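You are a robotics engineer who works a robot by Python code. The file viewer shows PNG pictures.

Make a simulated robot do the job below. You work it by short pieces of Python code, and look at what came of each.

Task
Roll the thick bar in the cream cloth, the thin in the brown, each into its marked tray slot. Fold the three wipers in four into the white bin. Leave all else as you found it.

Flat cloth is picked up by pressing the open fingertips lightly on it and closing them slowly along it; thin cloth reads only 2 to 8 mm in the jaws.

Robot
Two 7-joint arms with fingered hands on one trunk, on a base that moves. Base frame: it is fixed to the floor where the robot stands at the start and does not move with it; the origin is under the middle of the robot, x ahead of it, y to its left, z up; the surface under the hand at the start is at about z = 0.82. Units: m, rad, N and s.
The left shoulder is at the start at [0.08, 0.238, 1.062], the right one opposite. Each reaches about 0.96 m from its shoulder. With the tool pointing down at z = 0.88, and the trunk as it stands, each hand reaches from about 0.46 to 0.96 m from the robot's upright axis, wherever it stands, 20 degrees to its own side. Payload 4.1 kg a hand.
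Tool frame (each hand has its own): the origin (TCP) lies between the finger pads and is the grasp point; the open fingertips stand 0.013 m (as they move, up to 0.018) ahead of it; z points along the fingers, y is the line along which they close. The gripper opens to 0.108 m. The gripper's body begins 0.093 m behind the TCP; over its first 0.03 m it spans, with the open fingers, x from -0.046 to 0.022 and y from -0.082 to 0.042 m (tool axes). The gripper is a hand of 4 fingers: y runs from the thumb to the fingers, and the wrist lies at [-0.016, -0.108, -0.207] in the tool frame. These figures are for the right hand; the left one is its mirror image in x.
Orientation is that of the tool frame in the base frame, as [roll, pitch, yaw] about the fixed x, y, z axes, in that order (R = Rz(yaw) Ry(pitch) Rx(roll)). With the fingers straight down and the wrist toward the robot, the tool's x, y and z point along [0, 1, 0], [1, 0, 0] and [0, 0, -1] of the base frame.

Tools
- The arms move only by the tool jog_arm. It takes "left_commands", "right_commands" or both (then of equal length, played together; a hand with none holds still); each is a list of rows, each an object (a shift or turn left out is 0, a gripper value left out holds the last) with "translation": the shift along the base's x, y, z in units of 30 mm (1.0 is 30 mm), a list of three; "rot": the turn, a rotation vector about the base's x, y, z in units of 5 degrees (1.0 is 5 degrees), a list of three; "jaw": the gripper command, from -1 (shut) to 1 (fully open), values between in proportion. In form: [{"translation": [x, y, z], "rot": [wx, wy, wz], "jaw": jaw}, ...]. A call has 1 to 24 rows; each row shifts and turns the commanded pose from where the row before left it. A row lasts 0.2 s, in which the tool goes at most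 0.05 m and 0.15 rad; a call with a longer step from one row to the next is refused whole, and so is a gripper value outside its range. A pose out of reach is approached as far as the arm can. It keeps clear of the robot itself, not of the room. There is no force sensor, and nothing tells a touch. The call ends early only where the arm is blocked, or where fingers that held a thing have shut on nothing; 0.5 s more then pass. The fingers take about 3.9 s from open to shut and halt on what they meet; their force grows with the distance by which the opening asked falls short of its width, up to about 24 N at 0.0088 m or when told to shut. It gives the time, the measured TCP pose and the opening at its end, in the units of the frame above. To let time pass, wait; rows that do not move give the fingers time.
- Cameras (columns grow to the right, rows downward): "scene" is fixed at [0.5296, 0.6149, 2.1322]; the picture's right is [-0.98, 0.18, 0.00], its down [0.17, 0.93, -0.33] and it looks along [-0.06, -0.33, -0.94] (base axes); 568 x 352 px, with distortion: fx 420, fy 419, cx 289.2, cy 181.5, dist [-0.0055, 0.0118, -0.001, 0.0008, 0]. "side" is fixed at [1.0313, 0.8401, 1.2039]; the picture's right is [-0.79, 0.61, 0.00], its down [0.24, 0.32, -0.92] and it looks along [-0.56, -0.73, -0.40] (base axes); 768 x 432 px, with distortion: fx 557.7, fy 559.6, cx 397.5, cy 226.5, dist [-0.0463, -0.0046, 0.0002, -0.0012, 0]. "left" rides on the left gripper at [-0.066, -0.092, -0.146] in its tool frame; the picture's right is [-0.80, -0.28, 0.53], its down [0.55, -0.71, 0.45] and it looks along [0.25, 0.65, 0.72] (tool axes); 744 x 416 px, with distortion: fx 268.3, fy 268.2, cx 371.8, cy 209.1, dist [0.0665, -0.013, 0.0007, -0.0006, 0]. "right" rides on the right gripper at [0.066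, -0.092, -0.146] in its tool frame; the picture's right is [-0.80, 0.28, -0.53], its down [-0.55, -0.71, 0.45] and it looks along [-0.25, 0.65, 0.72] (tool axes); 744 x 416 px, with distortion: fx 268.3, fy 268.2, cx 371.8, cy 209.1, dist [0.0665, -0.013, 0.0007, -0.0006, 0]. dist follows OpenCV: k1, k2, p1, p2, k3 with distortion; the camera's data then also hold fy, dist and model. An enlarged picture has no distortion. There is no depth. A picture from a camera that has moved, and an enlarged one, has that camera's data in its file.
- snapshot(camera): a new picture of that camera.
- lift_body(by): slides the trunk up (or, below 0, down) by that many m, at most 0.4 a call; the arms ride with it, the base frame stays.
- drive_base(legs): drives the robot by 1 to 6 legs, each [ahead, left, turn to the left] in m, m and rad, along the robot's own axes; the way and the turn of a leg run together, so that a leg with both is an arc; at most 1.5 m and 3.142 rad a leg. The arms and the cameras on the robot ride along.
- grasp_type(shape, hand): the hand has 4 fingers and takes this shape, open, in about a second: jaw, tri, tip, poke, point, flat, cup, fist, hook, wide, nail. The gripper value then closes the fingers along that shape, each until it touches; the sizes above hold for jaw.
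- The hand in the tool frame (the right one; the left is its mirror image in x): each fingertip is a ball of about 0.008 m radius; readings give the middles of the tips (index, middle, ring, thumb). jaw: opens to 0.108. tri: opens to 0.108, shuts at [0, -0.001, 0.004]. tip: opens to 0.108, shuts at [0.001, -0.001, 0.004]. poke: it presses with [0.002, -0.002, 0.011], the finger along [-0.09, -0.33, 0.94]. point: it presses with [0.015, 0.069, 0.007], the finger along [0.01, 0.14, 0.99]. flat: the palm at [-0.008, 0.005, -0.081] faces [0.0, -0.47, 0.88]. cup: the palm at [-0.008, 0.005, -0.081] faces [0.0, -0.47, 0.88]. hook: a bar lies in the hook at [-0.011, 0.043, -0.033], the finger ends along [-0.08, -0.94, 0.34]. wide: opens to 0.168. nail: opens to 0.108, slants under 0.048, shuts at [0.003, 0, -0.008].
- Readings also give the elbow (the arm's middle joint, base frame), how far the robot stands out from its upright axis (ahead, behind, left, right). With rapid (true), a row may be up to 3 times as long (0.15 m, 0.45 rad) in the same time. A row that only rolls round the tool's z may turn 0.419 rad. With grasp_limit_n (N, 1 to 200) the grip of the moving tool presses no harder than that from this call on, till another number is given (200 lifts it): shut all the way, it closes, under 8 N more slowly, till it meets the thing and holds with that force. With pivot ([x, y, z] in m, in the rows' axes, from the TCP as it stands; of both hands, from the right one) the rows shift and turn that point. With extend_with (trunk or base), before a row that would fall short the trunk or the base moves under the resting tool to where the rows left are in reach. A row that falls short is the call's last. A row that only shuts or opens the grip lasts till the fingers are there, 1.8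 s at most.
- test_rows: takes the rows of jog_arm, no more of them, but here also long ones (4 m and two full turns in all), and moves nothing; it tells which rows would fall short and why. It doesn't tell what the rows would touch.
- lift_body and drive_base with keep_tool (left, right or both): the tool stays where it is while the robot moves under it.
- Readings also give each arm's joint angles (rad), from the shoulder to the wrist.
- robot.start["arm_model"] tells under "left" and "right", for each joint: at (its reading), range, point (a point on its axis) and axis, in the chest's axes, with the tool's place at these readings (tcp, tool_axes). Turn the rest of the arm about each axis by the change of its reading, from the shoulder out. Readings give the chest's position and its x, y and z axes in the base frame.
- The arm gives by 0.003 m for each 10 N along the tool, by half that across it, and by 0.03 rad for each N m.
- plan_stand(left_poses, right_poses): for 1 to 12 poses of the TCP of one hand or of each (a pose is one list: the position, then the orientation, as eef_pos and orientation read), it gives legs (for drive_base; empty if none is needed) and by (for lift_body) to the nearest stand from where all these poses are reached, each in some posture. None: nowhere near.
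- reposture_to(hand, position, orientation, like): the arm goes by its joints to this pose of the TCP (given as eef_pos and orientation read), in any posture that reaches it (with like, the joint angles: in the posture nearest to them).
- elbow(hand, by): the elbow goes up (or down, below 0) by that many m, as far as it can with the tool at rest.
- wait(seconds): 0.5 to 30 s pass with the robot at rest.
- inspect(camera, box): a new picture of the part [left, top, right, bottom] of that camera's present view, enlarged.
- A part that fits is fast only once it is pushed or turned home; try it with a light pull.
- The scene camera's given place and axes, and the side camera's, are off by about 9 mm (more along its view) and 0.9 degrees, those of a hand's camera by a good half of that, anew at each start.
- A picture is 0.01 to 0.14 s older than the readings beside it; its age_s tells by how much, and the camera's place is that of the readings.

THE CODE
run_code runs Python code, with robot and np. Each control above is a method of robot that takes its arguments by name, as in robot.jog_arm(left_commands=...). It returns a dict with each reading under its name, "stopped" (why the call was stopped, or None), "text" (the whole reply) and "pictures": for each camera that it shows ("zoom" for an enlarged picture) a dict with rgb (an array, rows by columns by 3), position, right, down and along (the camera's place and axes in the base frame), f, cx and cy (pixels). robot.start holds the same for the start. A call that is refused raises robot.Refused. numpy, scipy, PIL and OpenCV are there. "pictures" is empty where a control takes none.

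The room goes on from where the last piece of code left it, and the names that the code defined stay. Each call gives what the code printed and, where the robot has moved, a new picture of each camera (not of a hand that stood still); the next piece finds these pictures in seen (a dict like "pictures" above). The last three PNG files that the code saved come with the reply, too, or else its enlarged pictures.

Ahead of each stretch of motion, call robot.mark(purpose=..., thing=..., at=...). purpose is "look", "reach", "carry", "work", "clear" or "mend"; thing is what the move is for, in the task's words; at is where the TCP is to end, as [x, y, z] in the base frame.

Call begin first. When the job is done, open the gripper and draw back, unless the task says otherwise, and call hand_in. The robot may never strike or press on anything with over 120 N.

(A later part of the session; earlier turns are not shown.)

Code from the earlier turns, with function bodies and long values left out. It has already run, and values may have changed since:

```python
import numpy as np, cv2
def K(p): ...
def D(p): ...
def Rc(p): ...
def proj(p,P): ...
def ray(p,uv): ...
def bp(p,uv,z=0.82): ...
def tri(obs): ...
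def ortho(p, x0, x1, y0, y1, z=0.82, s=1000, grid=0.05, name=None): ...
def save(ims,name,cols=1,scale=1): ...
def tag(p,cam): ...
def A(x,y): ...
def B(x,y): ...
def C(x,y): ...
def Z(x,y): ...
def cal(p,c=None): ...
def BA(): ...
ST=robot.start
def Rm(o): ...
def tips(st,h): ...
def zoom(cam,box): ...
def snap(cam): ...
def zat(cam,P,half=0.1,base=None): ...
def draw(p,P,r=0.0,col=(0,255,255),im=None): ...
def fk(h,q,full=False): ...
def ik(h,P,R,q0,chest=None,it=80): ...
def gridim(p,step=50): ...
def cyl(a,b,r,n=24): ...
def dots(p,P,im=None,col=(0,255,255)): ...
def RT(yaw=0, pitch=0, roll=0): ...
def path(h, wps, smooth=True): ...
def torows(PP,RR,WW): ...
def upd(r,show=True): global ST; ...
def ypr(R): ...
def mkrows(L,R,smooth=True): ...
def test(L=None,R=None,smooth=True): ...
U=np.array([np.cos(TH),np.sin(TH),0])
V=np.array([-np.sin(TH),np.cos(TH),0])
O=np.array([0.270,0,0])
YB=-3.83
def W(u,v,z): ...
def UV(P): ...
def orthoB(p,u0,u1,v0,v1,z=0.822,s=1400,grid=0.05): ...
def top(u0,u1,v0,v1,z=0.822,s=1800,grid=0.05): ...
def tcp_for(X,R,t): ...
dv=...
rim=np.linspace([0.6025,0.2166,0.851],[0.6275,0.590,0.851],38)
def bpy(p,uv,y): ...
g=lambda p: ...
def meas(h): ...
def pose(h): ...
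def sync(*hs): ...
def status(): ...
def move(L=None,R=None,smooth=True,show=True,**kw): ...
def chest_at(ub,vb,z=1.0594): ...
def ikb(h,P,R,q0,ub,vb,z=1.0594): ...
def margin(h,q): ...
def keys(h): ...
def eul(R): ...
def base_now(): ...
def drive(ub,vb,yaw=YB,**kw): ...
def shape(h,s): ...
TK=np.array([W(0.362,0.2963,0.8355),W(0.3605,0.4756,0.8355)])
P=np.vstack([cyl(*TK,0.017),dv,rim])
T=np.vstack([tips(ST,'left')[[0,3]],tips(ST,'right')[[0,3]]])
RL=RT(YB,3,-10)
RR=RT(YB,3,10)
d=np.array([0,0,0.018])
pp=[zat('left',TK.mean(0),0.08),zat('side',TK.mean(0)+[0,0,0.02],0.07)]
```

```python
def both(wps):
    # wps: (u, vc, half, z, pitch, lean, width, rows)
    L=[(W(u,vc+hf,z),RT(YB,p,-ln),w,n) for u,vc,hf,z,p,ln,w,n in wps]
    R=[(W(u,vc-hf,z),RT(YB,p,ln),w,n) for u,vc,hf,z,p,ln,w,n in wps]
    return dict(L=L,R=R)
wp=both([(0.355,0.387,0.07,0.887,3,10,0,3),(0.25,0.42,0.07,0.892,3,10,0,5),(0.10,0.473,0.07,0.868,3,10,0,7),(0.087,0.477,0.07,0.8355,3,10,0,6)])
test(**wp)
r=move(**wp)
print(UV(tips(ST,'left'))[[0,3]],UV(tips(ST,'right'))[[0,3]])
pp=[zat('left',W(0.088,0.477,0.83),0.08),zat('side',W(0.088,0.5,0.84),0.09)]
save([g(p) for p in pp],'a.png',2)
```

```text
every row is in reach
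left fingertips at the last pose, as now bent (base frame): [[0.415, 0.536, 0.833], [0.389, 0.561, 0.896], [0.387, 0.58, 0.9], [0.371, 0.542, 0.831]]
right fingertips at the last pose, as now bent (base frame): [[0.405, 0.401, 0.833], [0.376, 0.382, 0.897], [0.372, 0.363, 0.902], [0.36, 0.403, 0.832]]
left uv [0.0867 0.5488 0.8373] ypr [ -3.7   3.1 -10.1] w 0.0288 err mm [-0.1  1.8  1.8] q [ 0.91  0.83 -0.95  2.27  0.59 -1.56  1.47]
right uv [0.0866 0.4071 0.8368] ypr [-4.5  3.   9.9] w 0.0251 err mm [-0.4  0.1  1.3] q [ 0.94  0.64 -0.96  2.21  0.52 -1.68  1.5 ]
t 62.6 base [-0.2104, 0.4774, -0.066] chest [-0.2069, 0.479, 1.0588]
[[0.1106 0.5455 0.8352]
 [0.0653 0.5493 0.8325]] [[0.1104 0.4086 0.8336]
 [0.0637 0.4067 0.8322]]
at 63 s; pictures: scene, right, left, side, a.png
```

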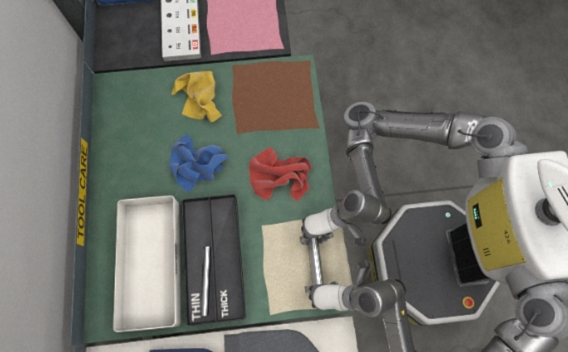

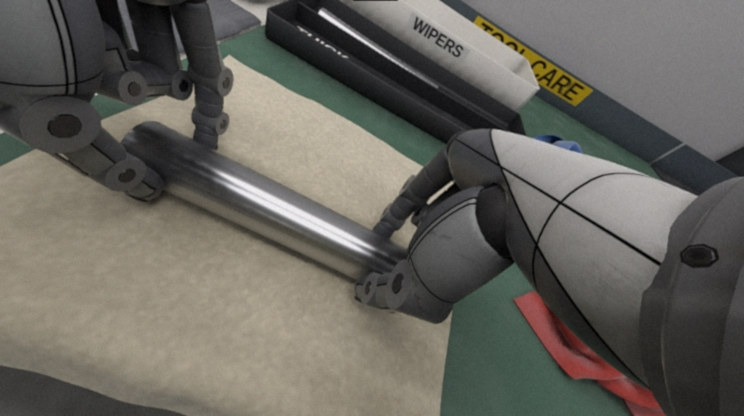

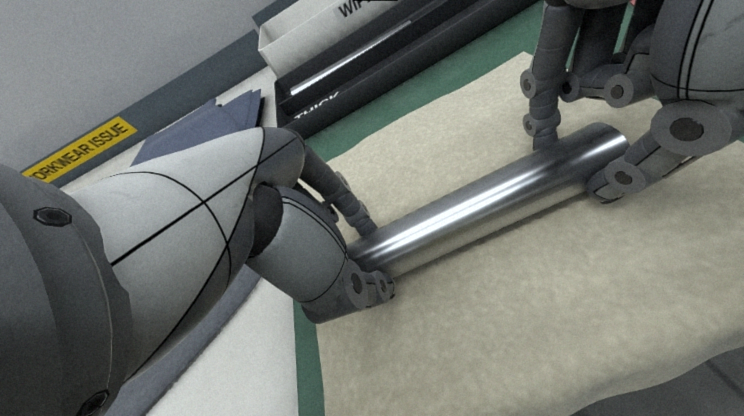

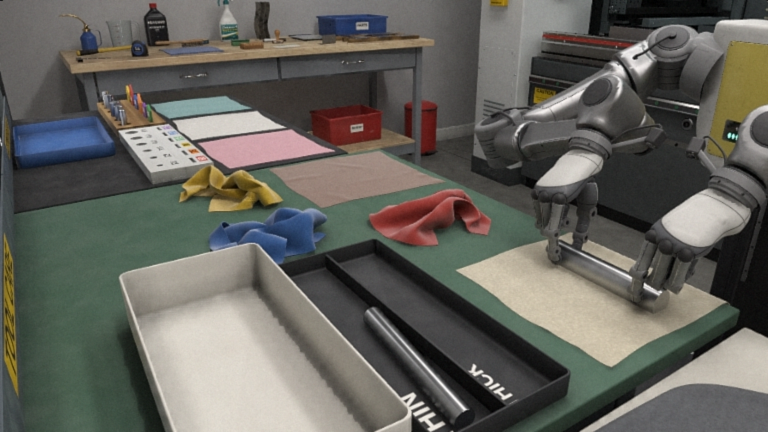

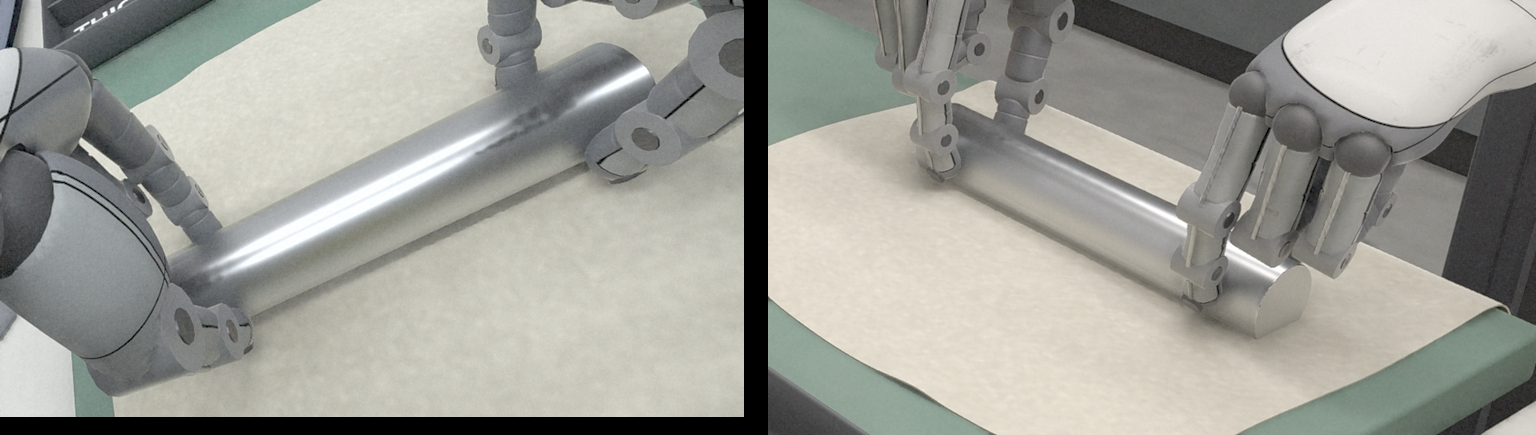

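```python
pl=snap('left');pr=snap('right');pz=zoom('scene',[315,205,375,325])
def uzline(p,uv):
    q=cal(p); d=ray(q,uv)[0]; return [tuple(UV(q['position']+d*(z-q['position'][2])/d[2])) for z in(0.79,0.80,0.81,0.82)]
save([g(pl),g(pr),g(pz),g(zat('side',W(0,0.61,0.81),0.03))],'a.png',2,1.2)
ims=[]
for z in(0.80,0.81):
    ims.append(np.vstack([orthoB(p,-0.05,0.02,0.3,0.65,z,2200,0.025) for p in(pz,pl,pr)]))
save(ims,'b.png',2)
```

```text
at 63 s; pictures: a.png, b.png
```

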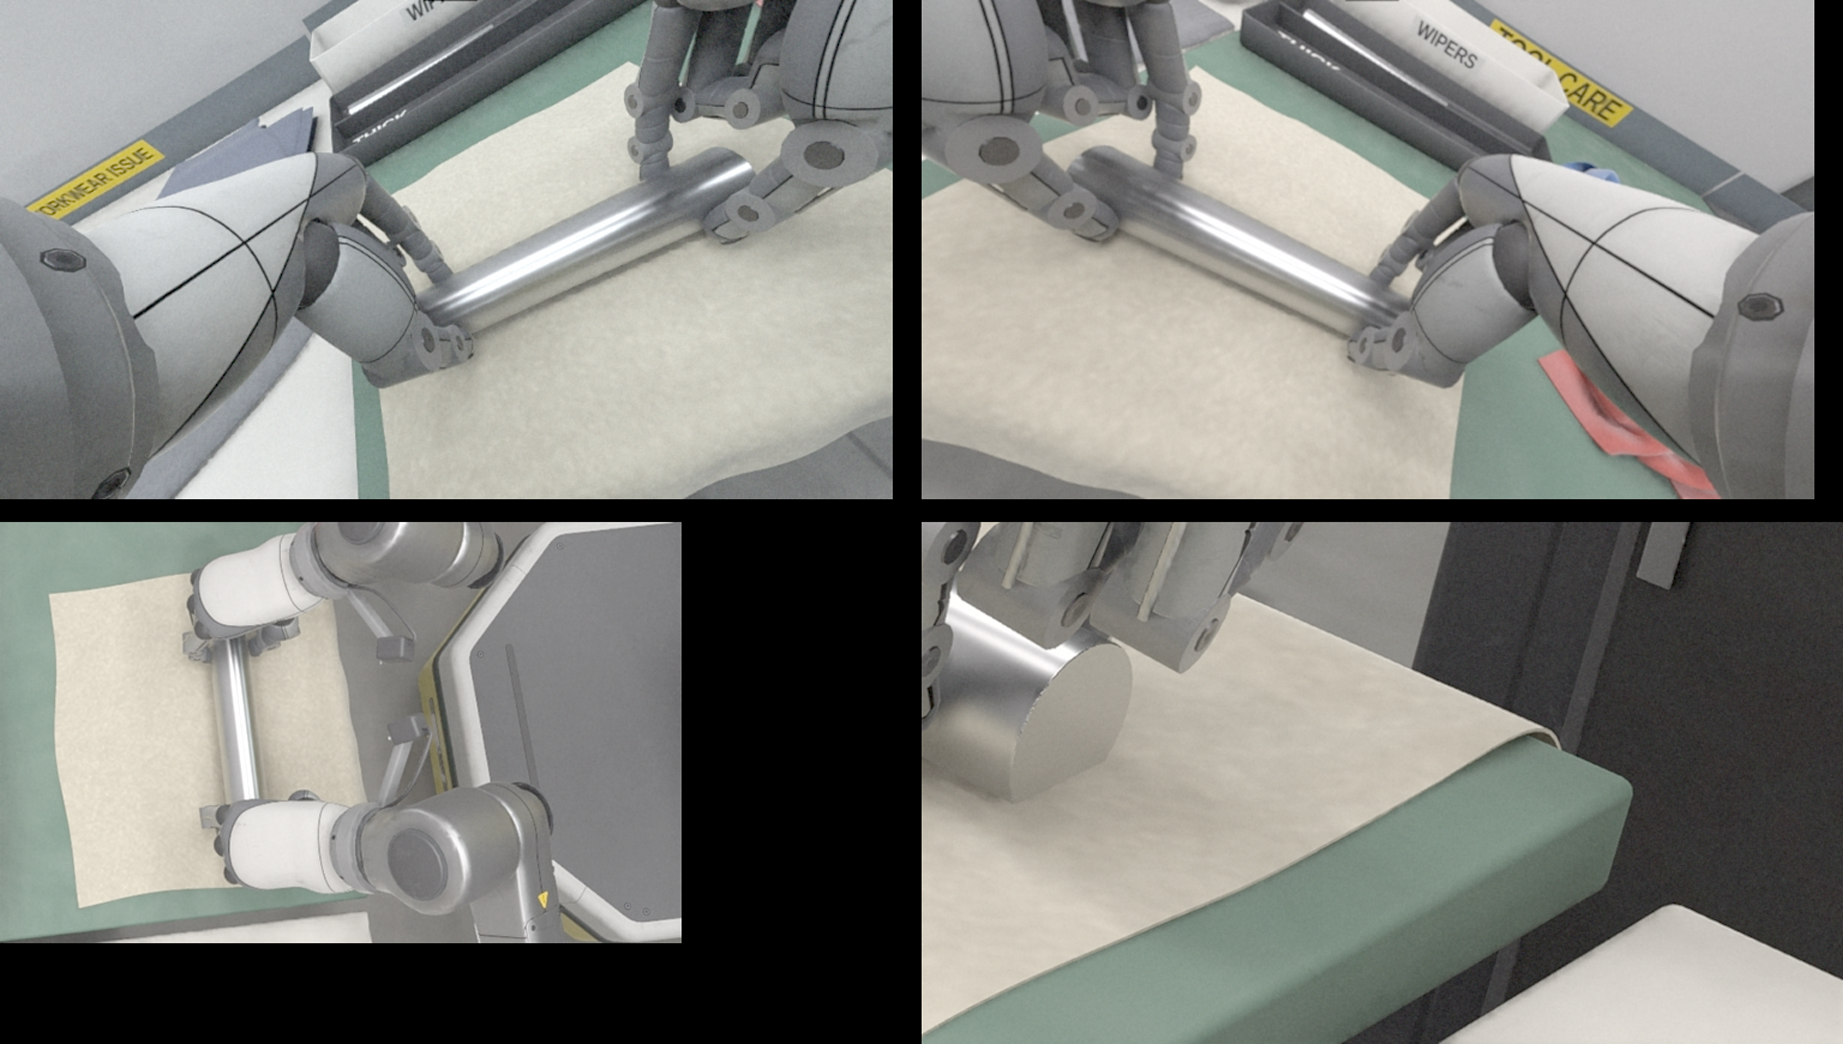

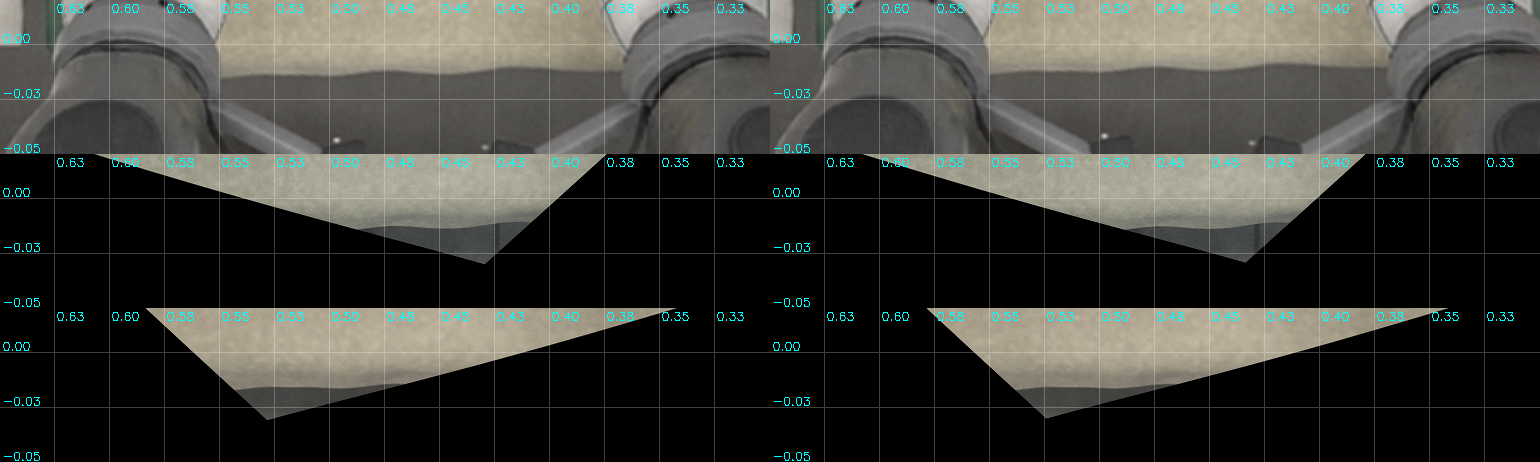

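```python
robot.mark(purpose='work',thing='cream cloth',at=W(0.099,0.547,0.8355).tolist())
r=move(**both([(0.099,0.477,0.07,0.8355,3,10,0,4)]))
save([top(-0.05,0.33,0.30,0.66),g(zat('side',W(0.03,0.6,0.82),0.05))],'a.png',2)
```

```text
left uv [0.0988 0.5487 0.8372] ypr [ -3.5   3.1 -10.1] w 0.0286 err mm [-0.1  1.7  1.7] q [ 0.92  0.82 -0.94  2.23  0.6  -1.54  1.45]
right uv [0.0988 0.4071 0.8368] ypr [-4.5  3.   9.9] w 0.0251 err mm [-0.2  0.1  1.3] q [ 0.95  0.64 -0.96  2.17  0.53 -1.66  1.48]
t 63.9 base [-0.2105, 0.4774, -0.066] chest [-0.2071, 0.479, 1.0587]
at 64 s; pictures: scene, right, left, side, a.png
```

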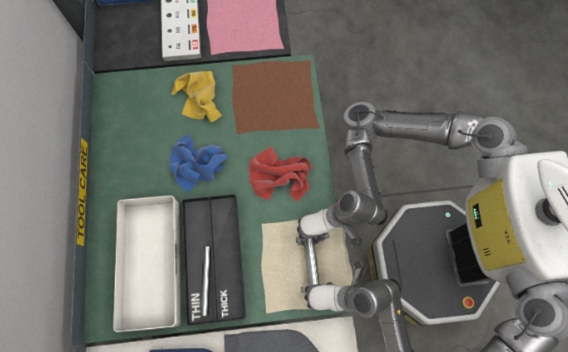

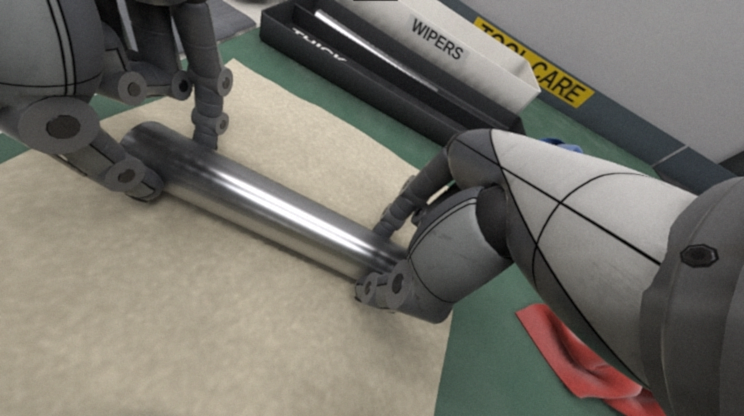

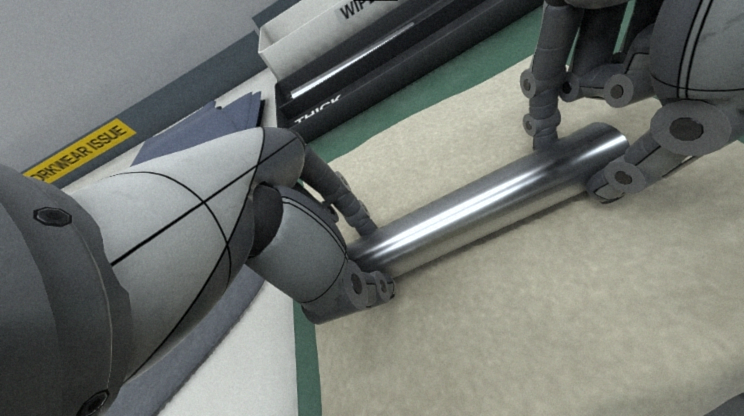

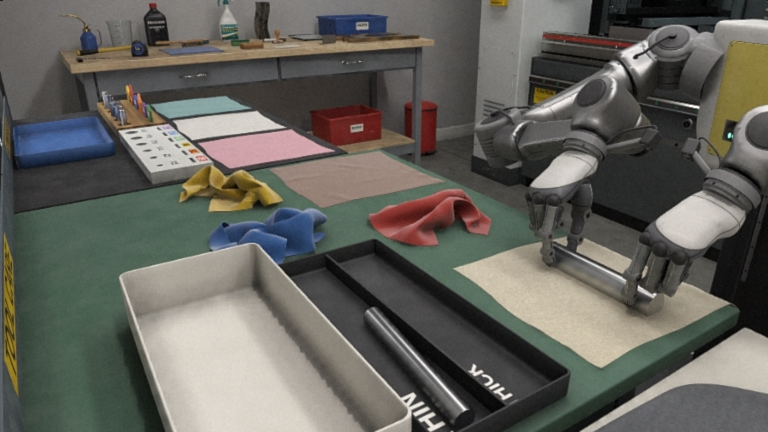

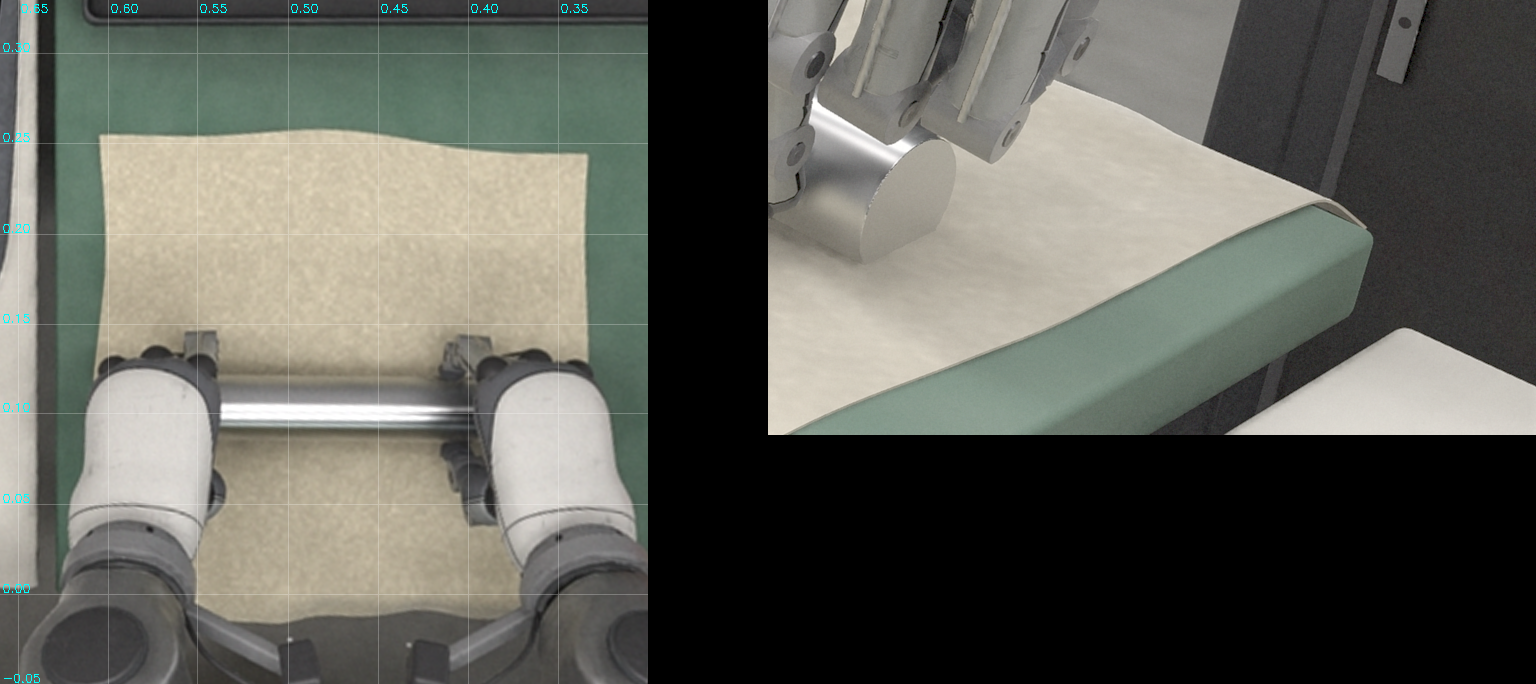

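```python
RL1=RT(YB,1,-10); RR1=RT(YB,1,10)
r=move(L=[(None,None,0.034,1),(W(0.099,0.547,0.831),RL1,0.034,3),(W(0.105,0.547,0.831),None,None,4)],
       R=[(None,None,0.034,1),(W(0.099,0.407,0.831),RR1,0.034,3),(W(0.111,0.407,0.831),None,None,4)],smooth=False)
print(UV(tips(ST,'left'))[[0,3]],UV(tips(ST,'right'))[[0,3]])
save([top(-0.05,0.33,0.30,0.66),g(zat('side',W(0.03,0.6,0.82),0.05))],'a.png',2)
```

```text
left uv [0.1028 0.5476 0.834 ] ypr [ -3.8   0.9 -10.1] w 0.0323 err mm [-2.2  0.7  3. ] q [ 0.93  0.81 -0.94  2.19  0.65 -1.52  1.43]
right uv [0.1092 0.4074 0.8333] ypr [-3.9  0.8 10.1] w 0.0387 err mm [-1.7  0.5  2.3] q [ 0.96  0.63 -0.94  2.11  0.59 -1.62  1.44]
t 66.5 base [-0.2105, 0.4774, -0.066] chest [-0.2094, 0.4791, 1.0588]
[[0.1265 0.5469 0.8308]
 [0.0765 0.5486 0.8296]] [[0.1358 0.4091 0.8302]
 [0.0804 0.4063 0.8295]]
at 67 s; pictures: scene, right, left, side, a.png
```

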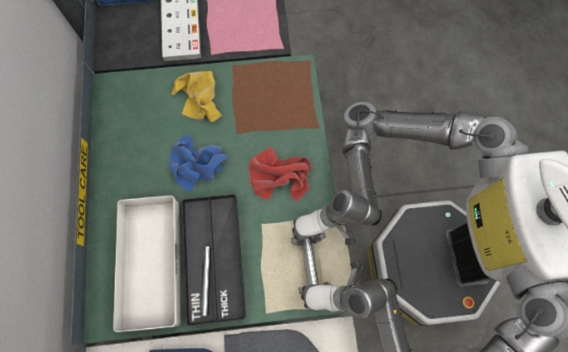

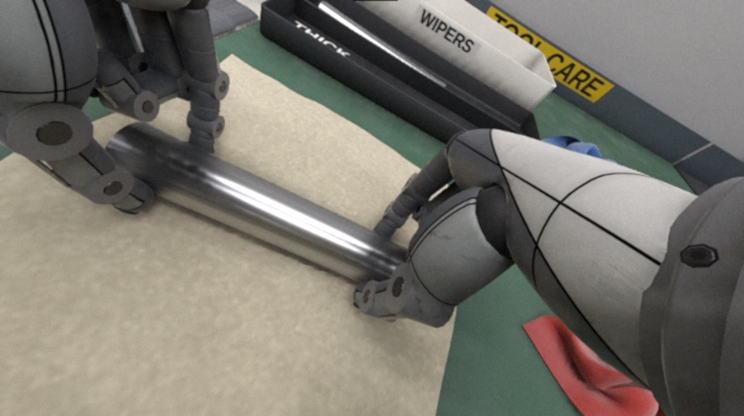

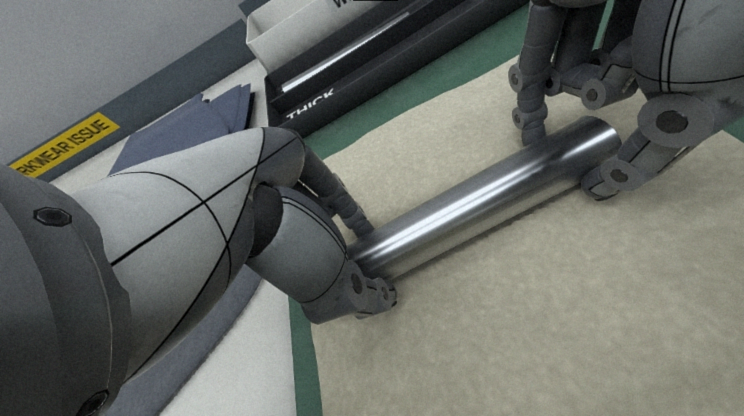

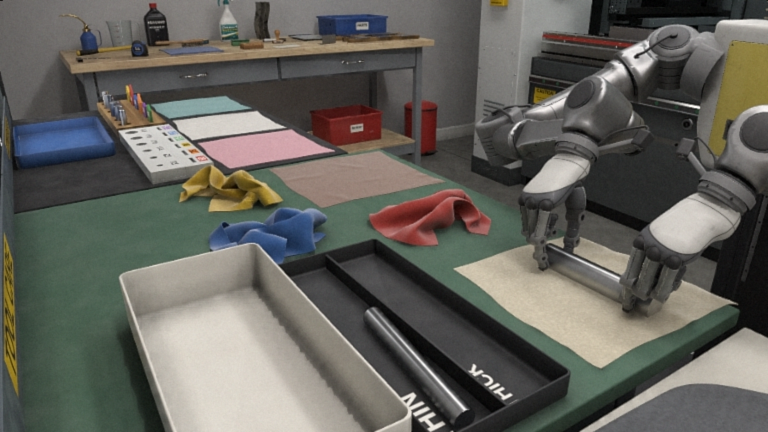

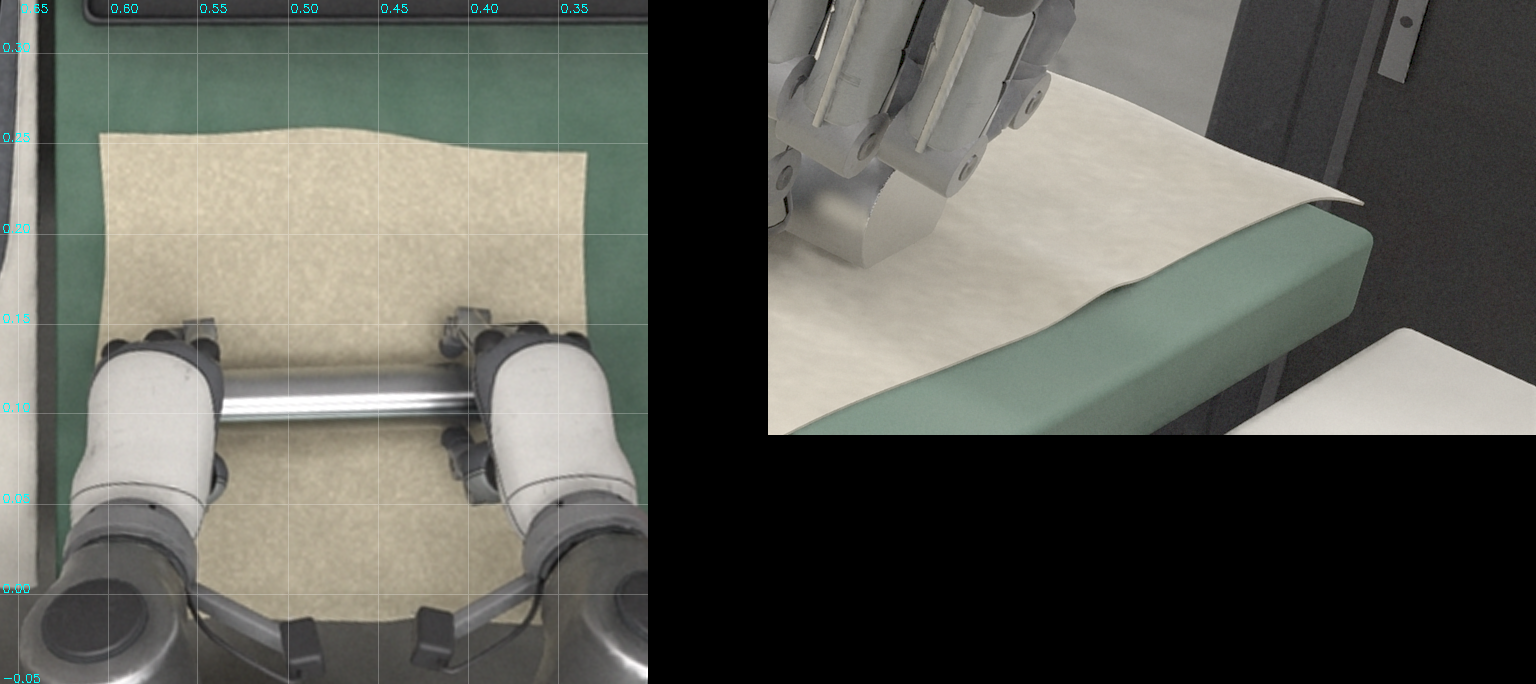

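```python
robot.mark(purpose='reach',thing='cream cloth',at=W(-0.012,0.575,0.826).tolist())
wp=both([(0.105,0.477,0.07,0.838,1,10,0.044,2),(0.098,0.477,0.075,0.882,6,9,0.05,3),(0.02,0.476,0.092,0.895,30,4,0.05,5),(-0.04,0.475,0.10,0.85,50,0,0.05,4),(-0.04,0.475,0.10,0.814,55,0,0.05,3)])
wp['R'][0]=(W(0.110,0.407,0.838),)+wp['R'][0][1:]
test(**wp)
r=move(**wp)
print(UV(tips(ST,'left')),UV(tips(ST,'right')),ST['left_elbow'])
pl=zat('left',W(-0.015,0.56,0.815),0.05); pr=zat('right',W(-0.015,0.39,0.815),0.05)
save([top(-0.08,0.28,0.30,0.66),g(zat('side',W(0.0,0.58,0.82),0.05)),g(pl),g(pr)],'a.png',2)
```

```text
left hand would fall short: row 12, 13 (row 12: joint 4 at its end (1 is at the shoulder); short by 0.022 m and 0.087 rad; another posture of the arm reaches the last pose; with extend_with the robot looks for a place from which the rows are in reach)
left fingertips at the last pose, as now bent (base frame): [[0.285, 0.576, 0.831], [0.224, 0.589, 0.841], [0.216, 0.608, 0.844], [0.257, 0.58, 0.79]]
right fingertips at the last pose, as now bent (base frame): [[0.272, 0.378, 0.834], [0.204, 0.372, 0.846], [0.195, 0.355, 0.848], [0.241, 0.377, 0.791]]
['left hand out of reach, approached as far as the arm can: row 12 (row 12: joint 4 at its end (1 is at the shoulder); short by 0.022 m and 0.087 rad)']
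left uv [0.0028 0.5712 0.8902] ypr [-3.9 34.6 -3. ] w 0.0495 err mm [0. 0. 0.] q [ 0.22 -0.09 -0.54  2.52 -0.54 -1.56  0.3 ]
right uv [-0.0192  0.3793  0.8792] ypr [-3.6 39.7  2.1] w 0.0495 err mm [0. 0. 0.] q [ 0.79  0.57 -1.37  2.51 -0.53 -1.99  1.41]
t 70.5 base [-0.2105, 0.4774, -0.066] chest [-0.2091, 0.4783, 1.0589]
[[ 0.0311  0.5721  0.905 ]
 [-0.0298  0.5822  0.9299]
 [-0.0373  0.6009  0.9333]
 [-0.0228  0.573   0.8695]] [[ 0.0093  0.3792  0.8972]
 [-0.0541  0.3685  0.9152]
 [-0.063   0.3511  0.9198]
 [-0.043   0.3765  0.8551]] [-0.025, 0.652, 0.693]
at 71 s; pictures: scene, right, left, side, a.png
```

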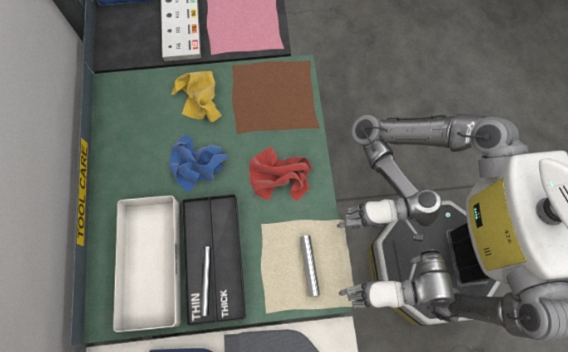

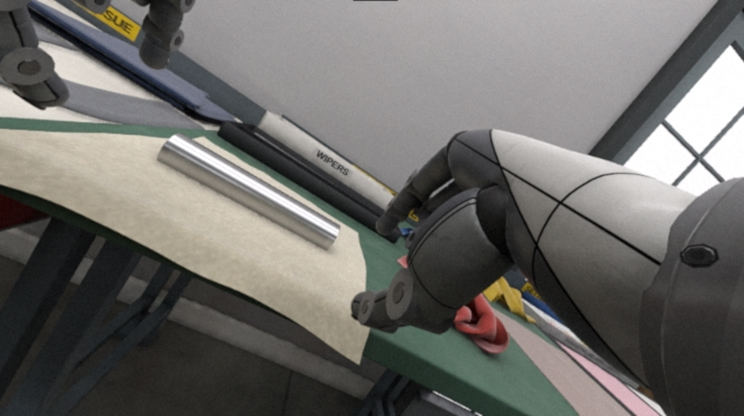

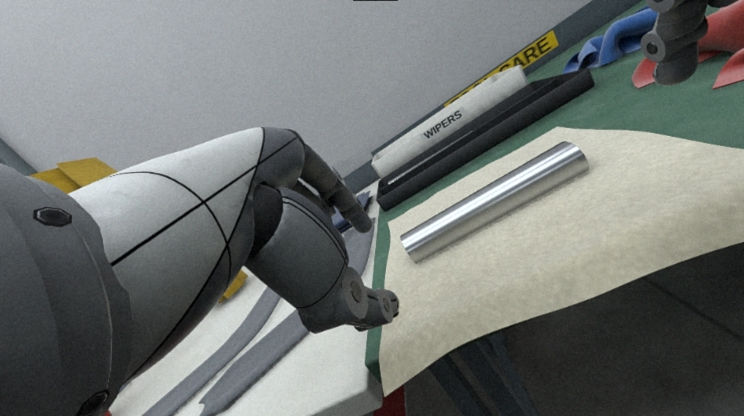

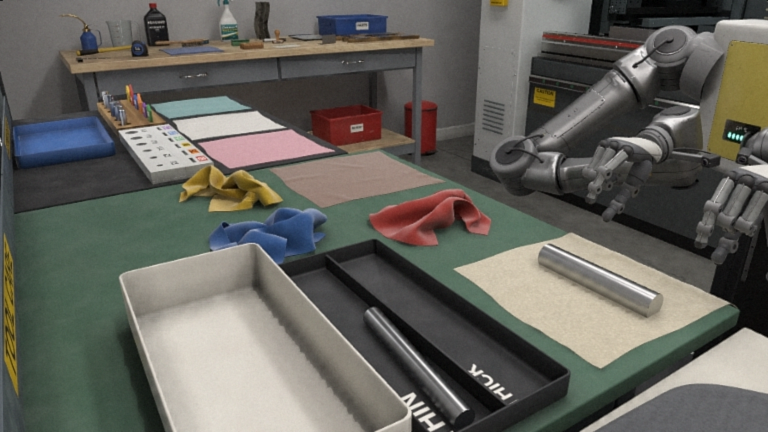

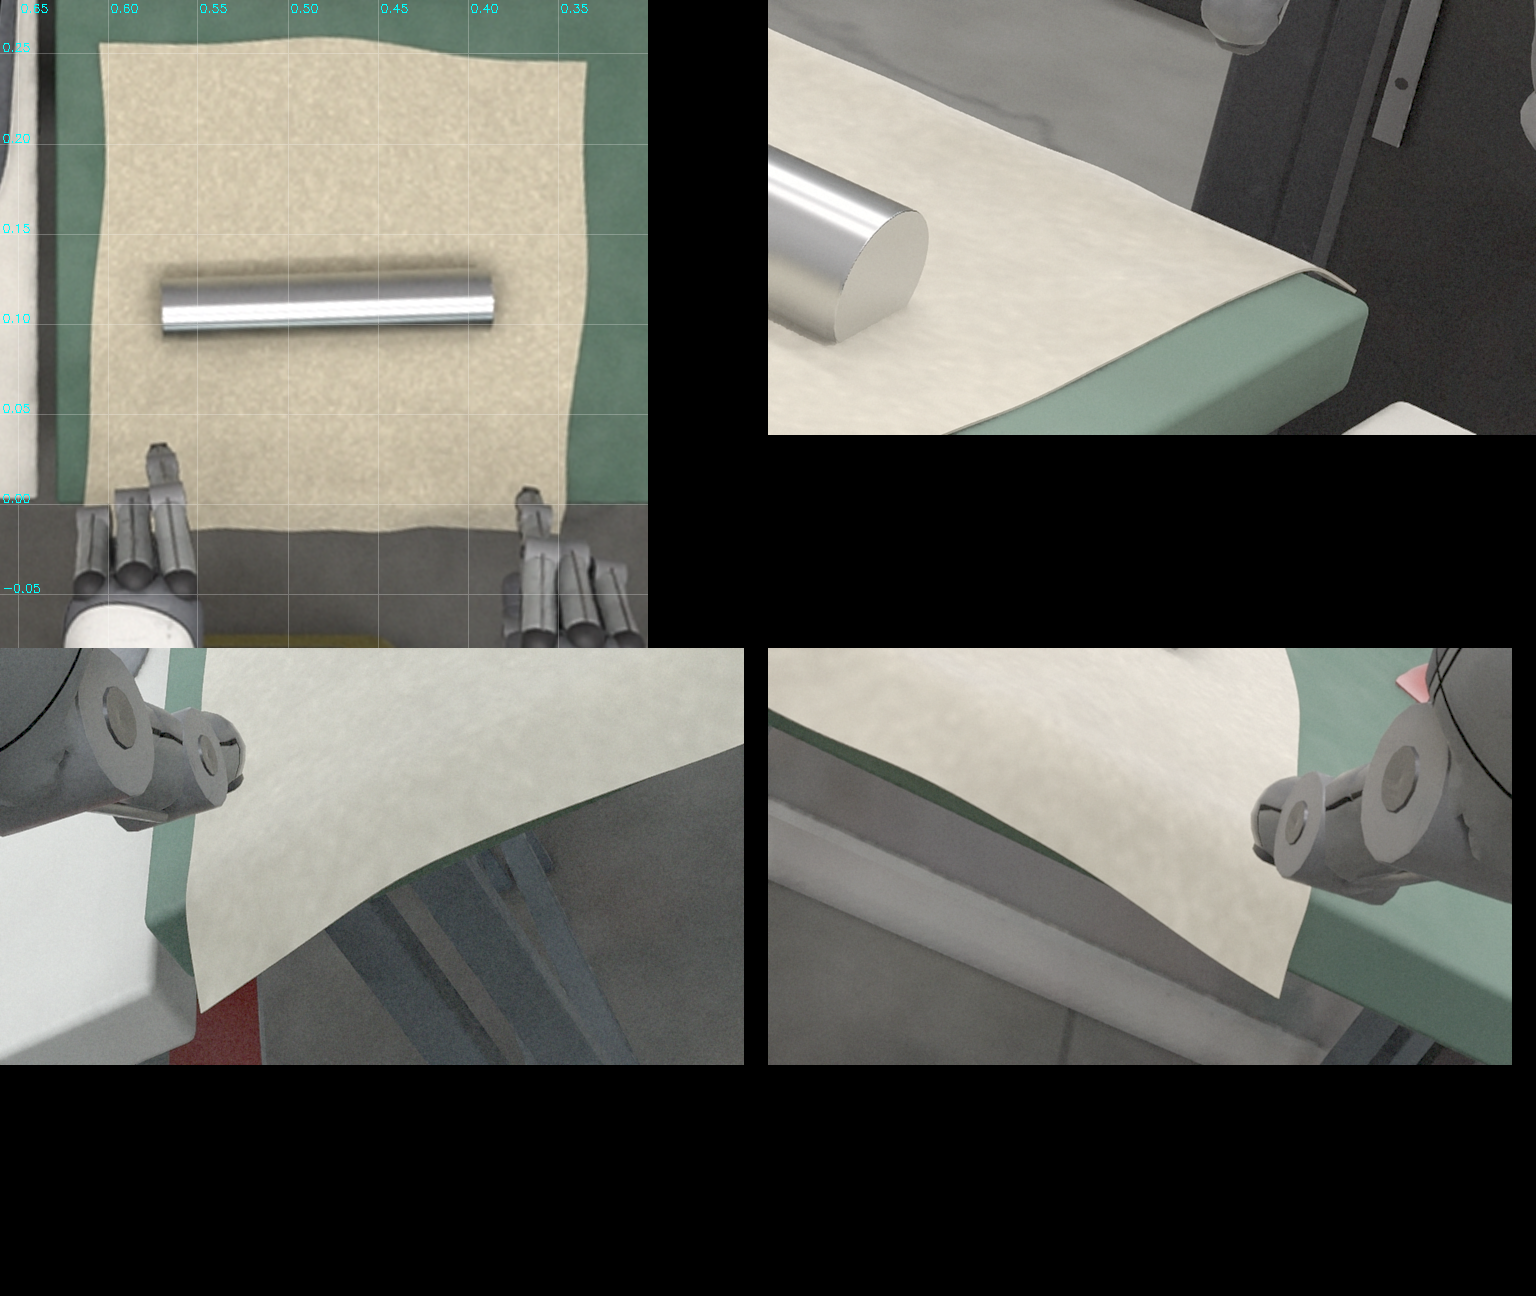

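```python
ps=zat('side',W(0.0,0.58,0.82),0.05)
X,e=tri([(cal(pl),(201,365)),(cal(ps),(587,291))]); print('NL corner',UV(X),e)
def bpv(p,uv,v):
    q=cal(p); d=ray(q,uv)[0]; t=(v-(q['position']-O)@V)/(d@V); return UV(q['position']+d*t)
for v in(0.345,0.35): print('NR',bpv(pr,(511,350),v))
def bpu(p,uv,u):
    q=cal(p); d=ray(q,uv)[0]; t=(u-(q['position']-O)@U)/(d@U); return UV(q['position']+d*t)
for uv in[(330,280),(400,232),(500,188),(640,135)]: print('L edge',bpu(pl,uv,-0.018))
for uv in[(440,305),(340,236),(200,152),(30,72)]: print('R edge',bpu(pr,uv,-0.017))
print('table corner',UV(tri([(cal(pl),(148,272)),(cal(ps),(598,308))])[0]),UV(tri([(cal(pl),(193,327)),(cal(ps),(577,388))])[0]))
pz=zat('scene',W(0.1,0.475,0.835),0.11)
print(UV(bp(cal(ps),[(68,343),(140,309)],0.822)))
save([orthoB(pz,0.05,0.16,0.35,0.6,0.835,4000,0.025)],'a.png')
```

```text
NL corner [-0.0226  0.6142  0.8086] [0.00127944731265907, 0.001279447312659087]
NR [-0.0262  0.345   0.8069]
NR [-0.0344  0.35    0.8133]
L edge [-0.018   0.5744  0.8124]
L edge [-0.018   0.5536  0.8171]
L edge [-0.018   0.529   0.8172]
L edge [-0.018   0.4981  0.8154]
R edge [-0.017   0.3622  0.8027]
R edge [-0.017   0.3929  0.808 ]
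R edge [-0.017   0.4305  0.8119]
R edge [-0.017   0.4693  0.8117]
table corner [0.0012 0.6261 0.8183] [5.000e-04 6.262e-01 7.961e-01]
[[0.1231 0.5717 0.822 ]
 [0.0963 0.5721 0.822 ]]
at 71 s; pictures: a.png
```

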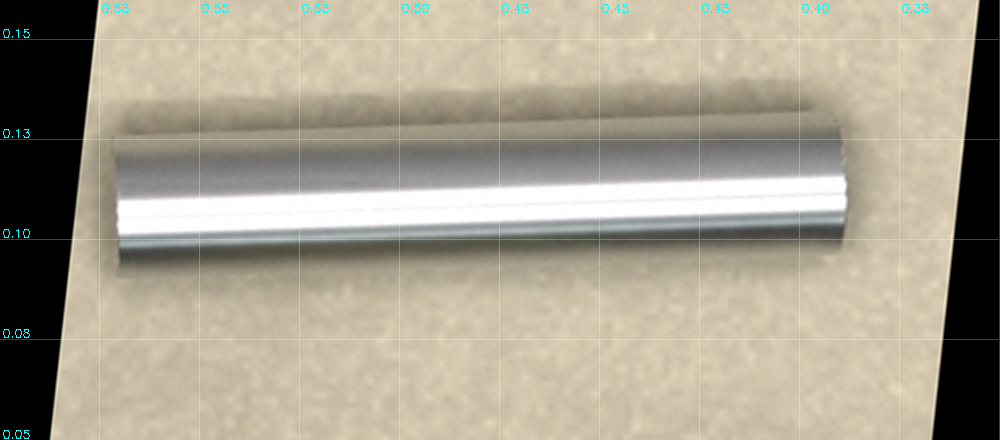

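```python
robot.mark(purpose='mend',thing='thick bar',at=W(0.108,0.55,0.836).tolist())
drive(-0.59,0.465,keep_tool='both'); status(); print(ST['left_elbow'],ST['right_elbow'])
def ok(**wp):
    rows,n=mkrows(wp.get('L'),wp.get('R'),wp.get('smooth',True))
    r=test(**wp); return 'every row is in reach' in r['text']
RLg=RT(YB+1.9,1,-10); RRg=RT(YB+1.9,1,10)
wp=dict(L=[(W(0.10,0.552,0.885),RT(YB+1.9,8,-9),0.046,6),(W(0.1085,0.550,0.86),RLg,0.044,2),(W(0.1085,0.550,0.835),RLg,0.044,3)],
        R=[(W(0.10,0.408,0.885),RT(YB+1.9,8,9),0.046,6),(W(0.113,0.410,0.86),RRg,0.044,2),(W(0.113,0.410,0.835),RRg,0.044,3)])
print(ok(**wp))
```

```text
base uv [-0.5891  0.4689  0.    ] -3.666929888837269
left uv [0.0037 0.5705 0.8901] ypr [-4.1 34.5 -3. ] w 0.0495 err mm [0. 0. 0.] q [ 0.35 -0.1  -0.43  2.29 -0.47 -1.46  0.36]
right uv [-0.0184  0.3785  0.8792] ypr [-3.7 40.   2.1] w 0.0495 err mm [0. 0. 0.] q [ 0.81  0.71 -1.24  2.37 -0.37 -1.72  1.48]
t 72.9 base [-0.2865, 0.5072, -0.064] chest [-0.2854, 0.5038, 1.0594]
[-0.055, 0.669, 0.711] [0.038, 0.053, 0.872]
every row is in reach
left fingertips at the last pose, as now bent (base frame): [[0.447, 0.54, 0.832], [0.411, 0.56, 0.884], [0.408, 0.579, 0.888], [0.382, 0.545, 0.831]]
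right fingertips at the last pose, as now bent (base frame): [[0.443, 0.401, 0.831], [0.404, 0.384, 0.884], [0.4, 0.365, 0.89], [0.376, 0.401, 0.831]]
True
at 73 s; pictures: scene, side
```

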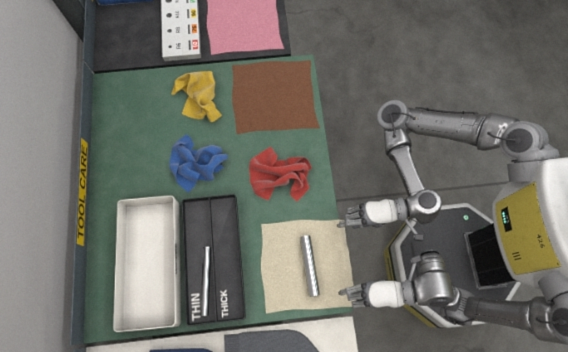

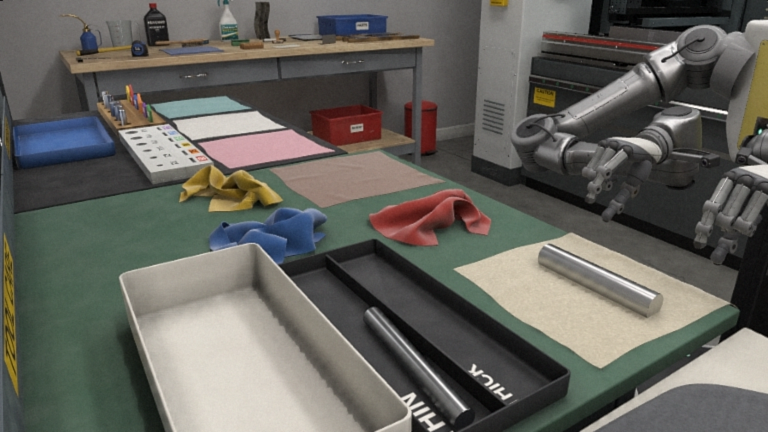

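```python
r=move(**wp,show=False)
r=move(L=[(None,None,0.0,1)],R=[(None,None,0.0,1)])
print(UV(tips(ST,'left'))[[0,3]],UV(tips(ST,'right'))[[0,3]])
RLp=RT(YB-1,1,-10); RRp=RT(YB-1,1,10)
robot.mark(purpose='carry',thing='thick bar',at=W(0.07,0.549,0.835).tolist())
wp=dict(L=[(W(0.106,0.550,0.849),RLg,0,3),(W(0.074,0.549,0.848),RLp,0,3),(W(0.0705,0.549,0.8345),RLp,0,3)],
        R=[(W(0.1105,0.410,0.849),RRg,0,3),(W(0.0715,0.409,0.848),RRp,0,3),(W(0.068,0.409,0.8345),RRp,0,3)])
r=move(**wp)
print(UV(tips(ST,'left'))[[0,3]],UV(tips(ST,'right'))[[0,3]])
robot.mark(purpose='reach',thing='cream cloth',at=W(-0.012,0.575,0.826).tolist())
wp=both([(0.069,0.479,0.07,0.835,1,10,0.042,2),(0.064,0.479,0.074,0.872,6,9,0.05,3),(0.0,0.479,0.092,0.88,30,4,0.05,5),(-0.042,0.48,0.102,0.845,48,0,0.05,3),(-0.04,0.48,0.105,0.814,55,0,0.05,3)])
if ok(**wp): r=move(**wp)
print(UV(tips(ST,'left')),UV(tips(ST,'right')),ST['left_elbow'])
pl=zat('left',W(-0.015,0.56,0.815),0.05); pr=zat('right',W(-0.015,0.39,0.815),0.05)
save([top(-0.08,0.18,0.30,0.66),g(zat('side',W(0.0,0.58,0.82),0.05)),g(pl),g(pr)],'a.png',2)
```

```text
left uv [0.1079 0.551  0.8347] ypr [-1.5  1.  -9.9] w 0.0286 err mm [-0.5  1.1 -0.3] q [ 0.77  0.22 -0.4   1.82  0.26 -1.74  0.8 ]
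right uv [0.1128 0.4104 0.8341] ypr [-2.1  1.   9.9] w 0.0268 err mm [-0.1  0.4 -0.9] q [ 1.02  0.63 -0.92  1.86  0.66 -1.44  1.26]
t 77.6 base [-0.2864, 0.5072, -0.064] chest [-0.2839, 0.5042, 1.0598]
[[0.1264 0.5492 0.8315]
 [0.0812 0.5511 0.8308]] [[0.1318 0.412  0.8306]
 [0.0869 0.4081 0.8305]]
left uv [0.0709 0.55   0.8351] ypr [ -4.6   1.1 -10. ] w 0.0279 err mm [0.5 0.9 0.6] q [ 0.71  0.22 -0.4   1.95  0.27 -1.81  0.78]
right uv [0.0678 0.4092 0.835 ] ypr [-4.9  1.2 10. ] w 0.0262 err mm [-0.2  0.3  0.5] q [ 0.97  0.65 -0.91  2.02  0.6  -1.56  1.38]
t 79.9 base [-0.2864, 0.5072, -0.064] chest [-0.2835, 0.5042, 1.0599]
[[0.0893 0.5471 0.832 ]
 [0.0442 0.5514 0.8311]] [[0.0868 0.41   0.8316]
 [0.0418 0.4083 0.8313]]
every row is in reach
left fingertips at the last pose, as now bent (base frame): [[0.283, 0.584, 0.827], [0.217, 0.599, 0.847], [0.21, 0.618, 0.85], [0.256, 0.589, 0.79]]
right fingertips at the last pose, as now bent (base frame): [[0.269, 0.377, 0.827], [0.201, 0.372, 0.849], [0.192, 0.354, 0.851], [0.242, 0.376, 0.791]]
left uv [-0.0405  0.5851  0.814 ] ypr [-3.9 55.1  0.1] w 0.0502 err mm [-0.5  0.1  0. ] q [ 0.14  0.46 -0.85  2.17 -1.02 -1.05  1.25]
right uv [-0.0407  0.3761  0.8139] ypr [-4.  54.9  0. ] w 0.0495 err mm [-0.6  1.2 -0.1] q [ 0.71  0.72 -1.49  2.18 -0.87 -1.66  1.68]
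t 83.6 base [-0.2864, 0.5072, -0.064] chest [-0.2862, 0.5047, 1.0599]
[[-0.0171  0.585   0.839 ]
 [-0.0843  0.596   0.84  ]
 [-0.0935  0.6126  0.8423]
 [-0.0568  0.5884  0.7845]] [[-0.0189  0.3769  0.8378]
 [-0.0848  0.3676  0.8394]
 [-0.0937  0.3492  0.842 ]
 [-0.0567  0.3732  0.7851]] [-0.119, 0.882, 0.714]
at 84 s; pictures: scene, right, left, side, a.png
```

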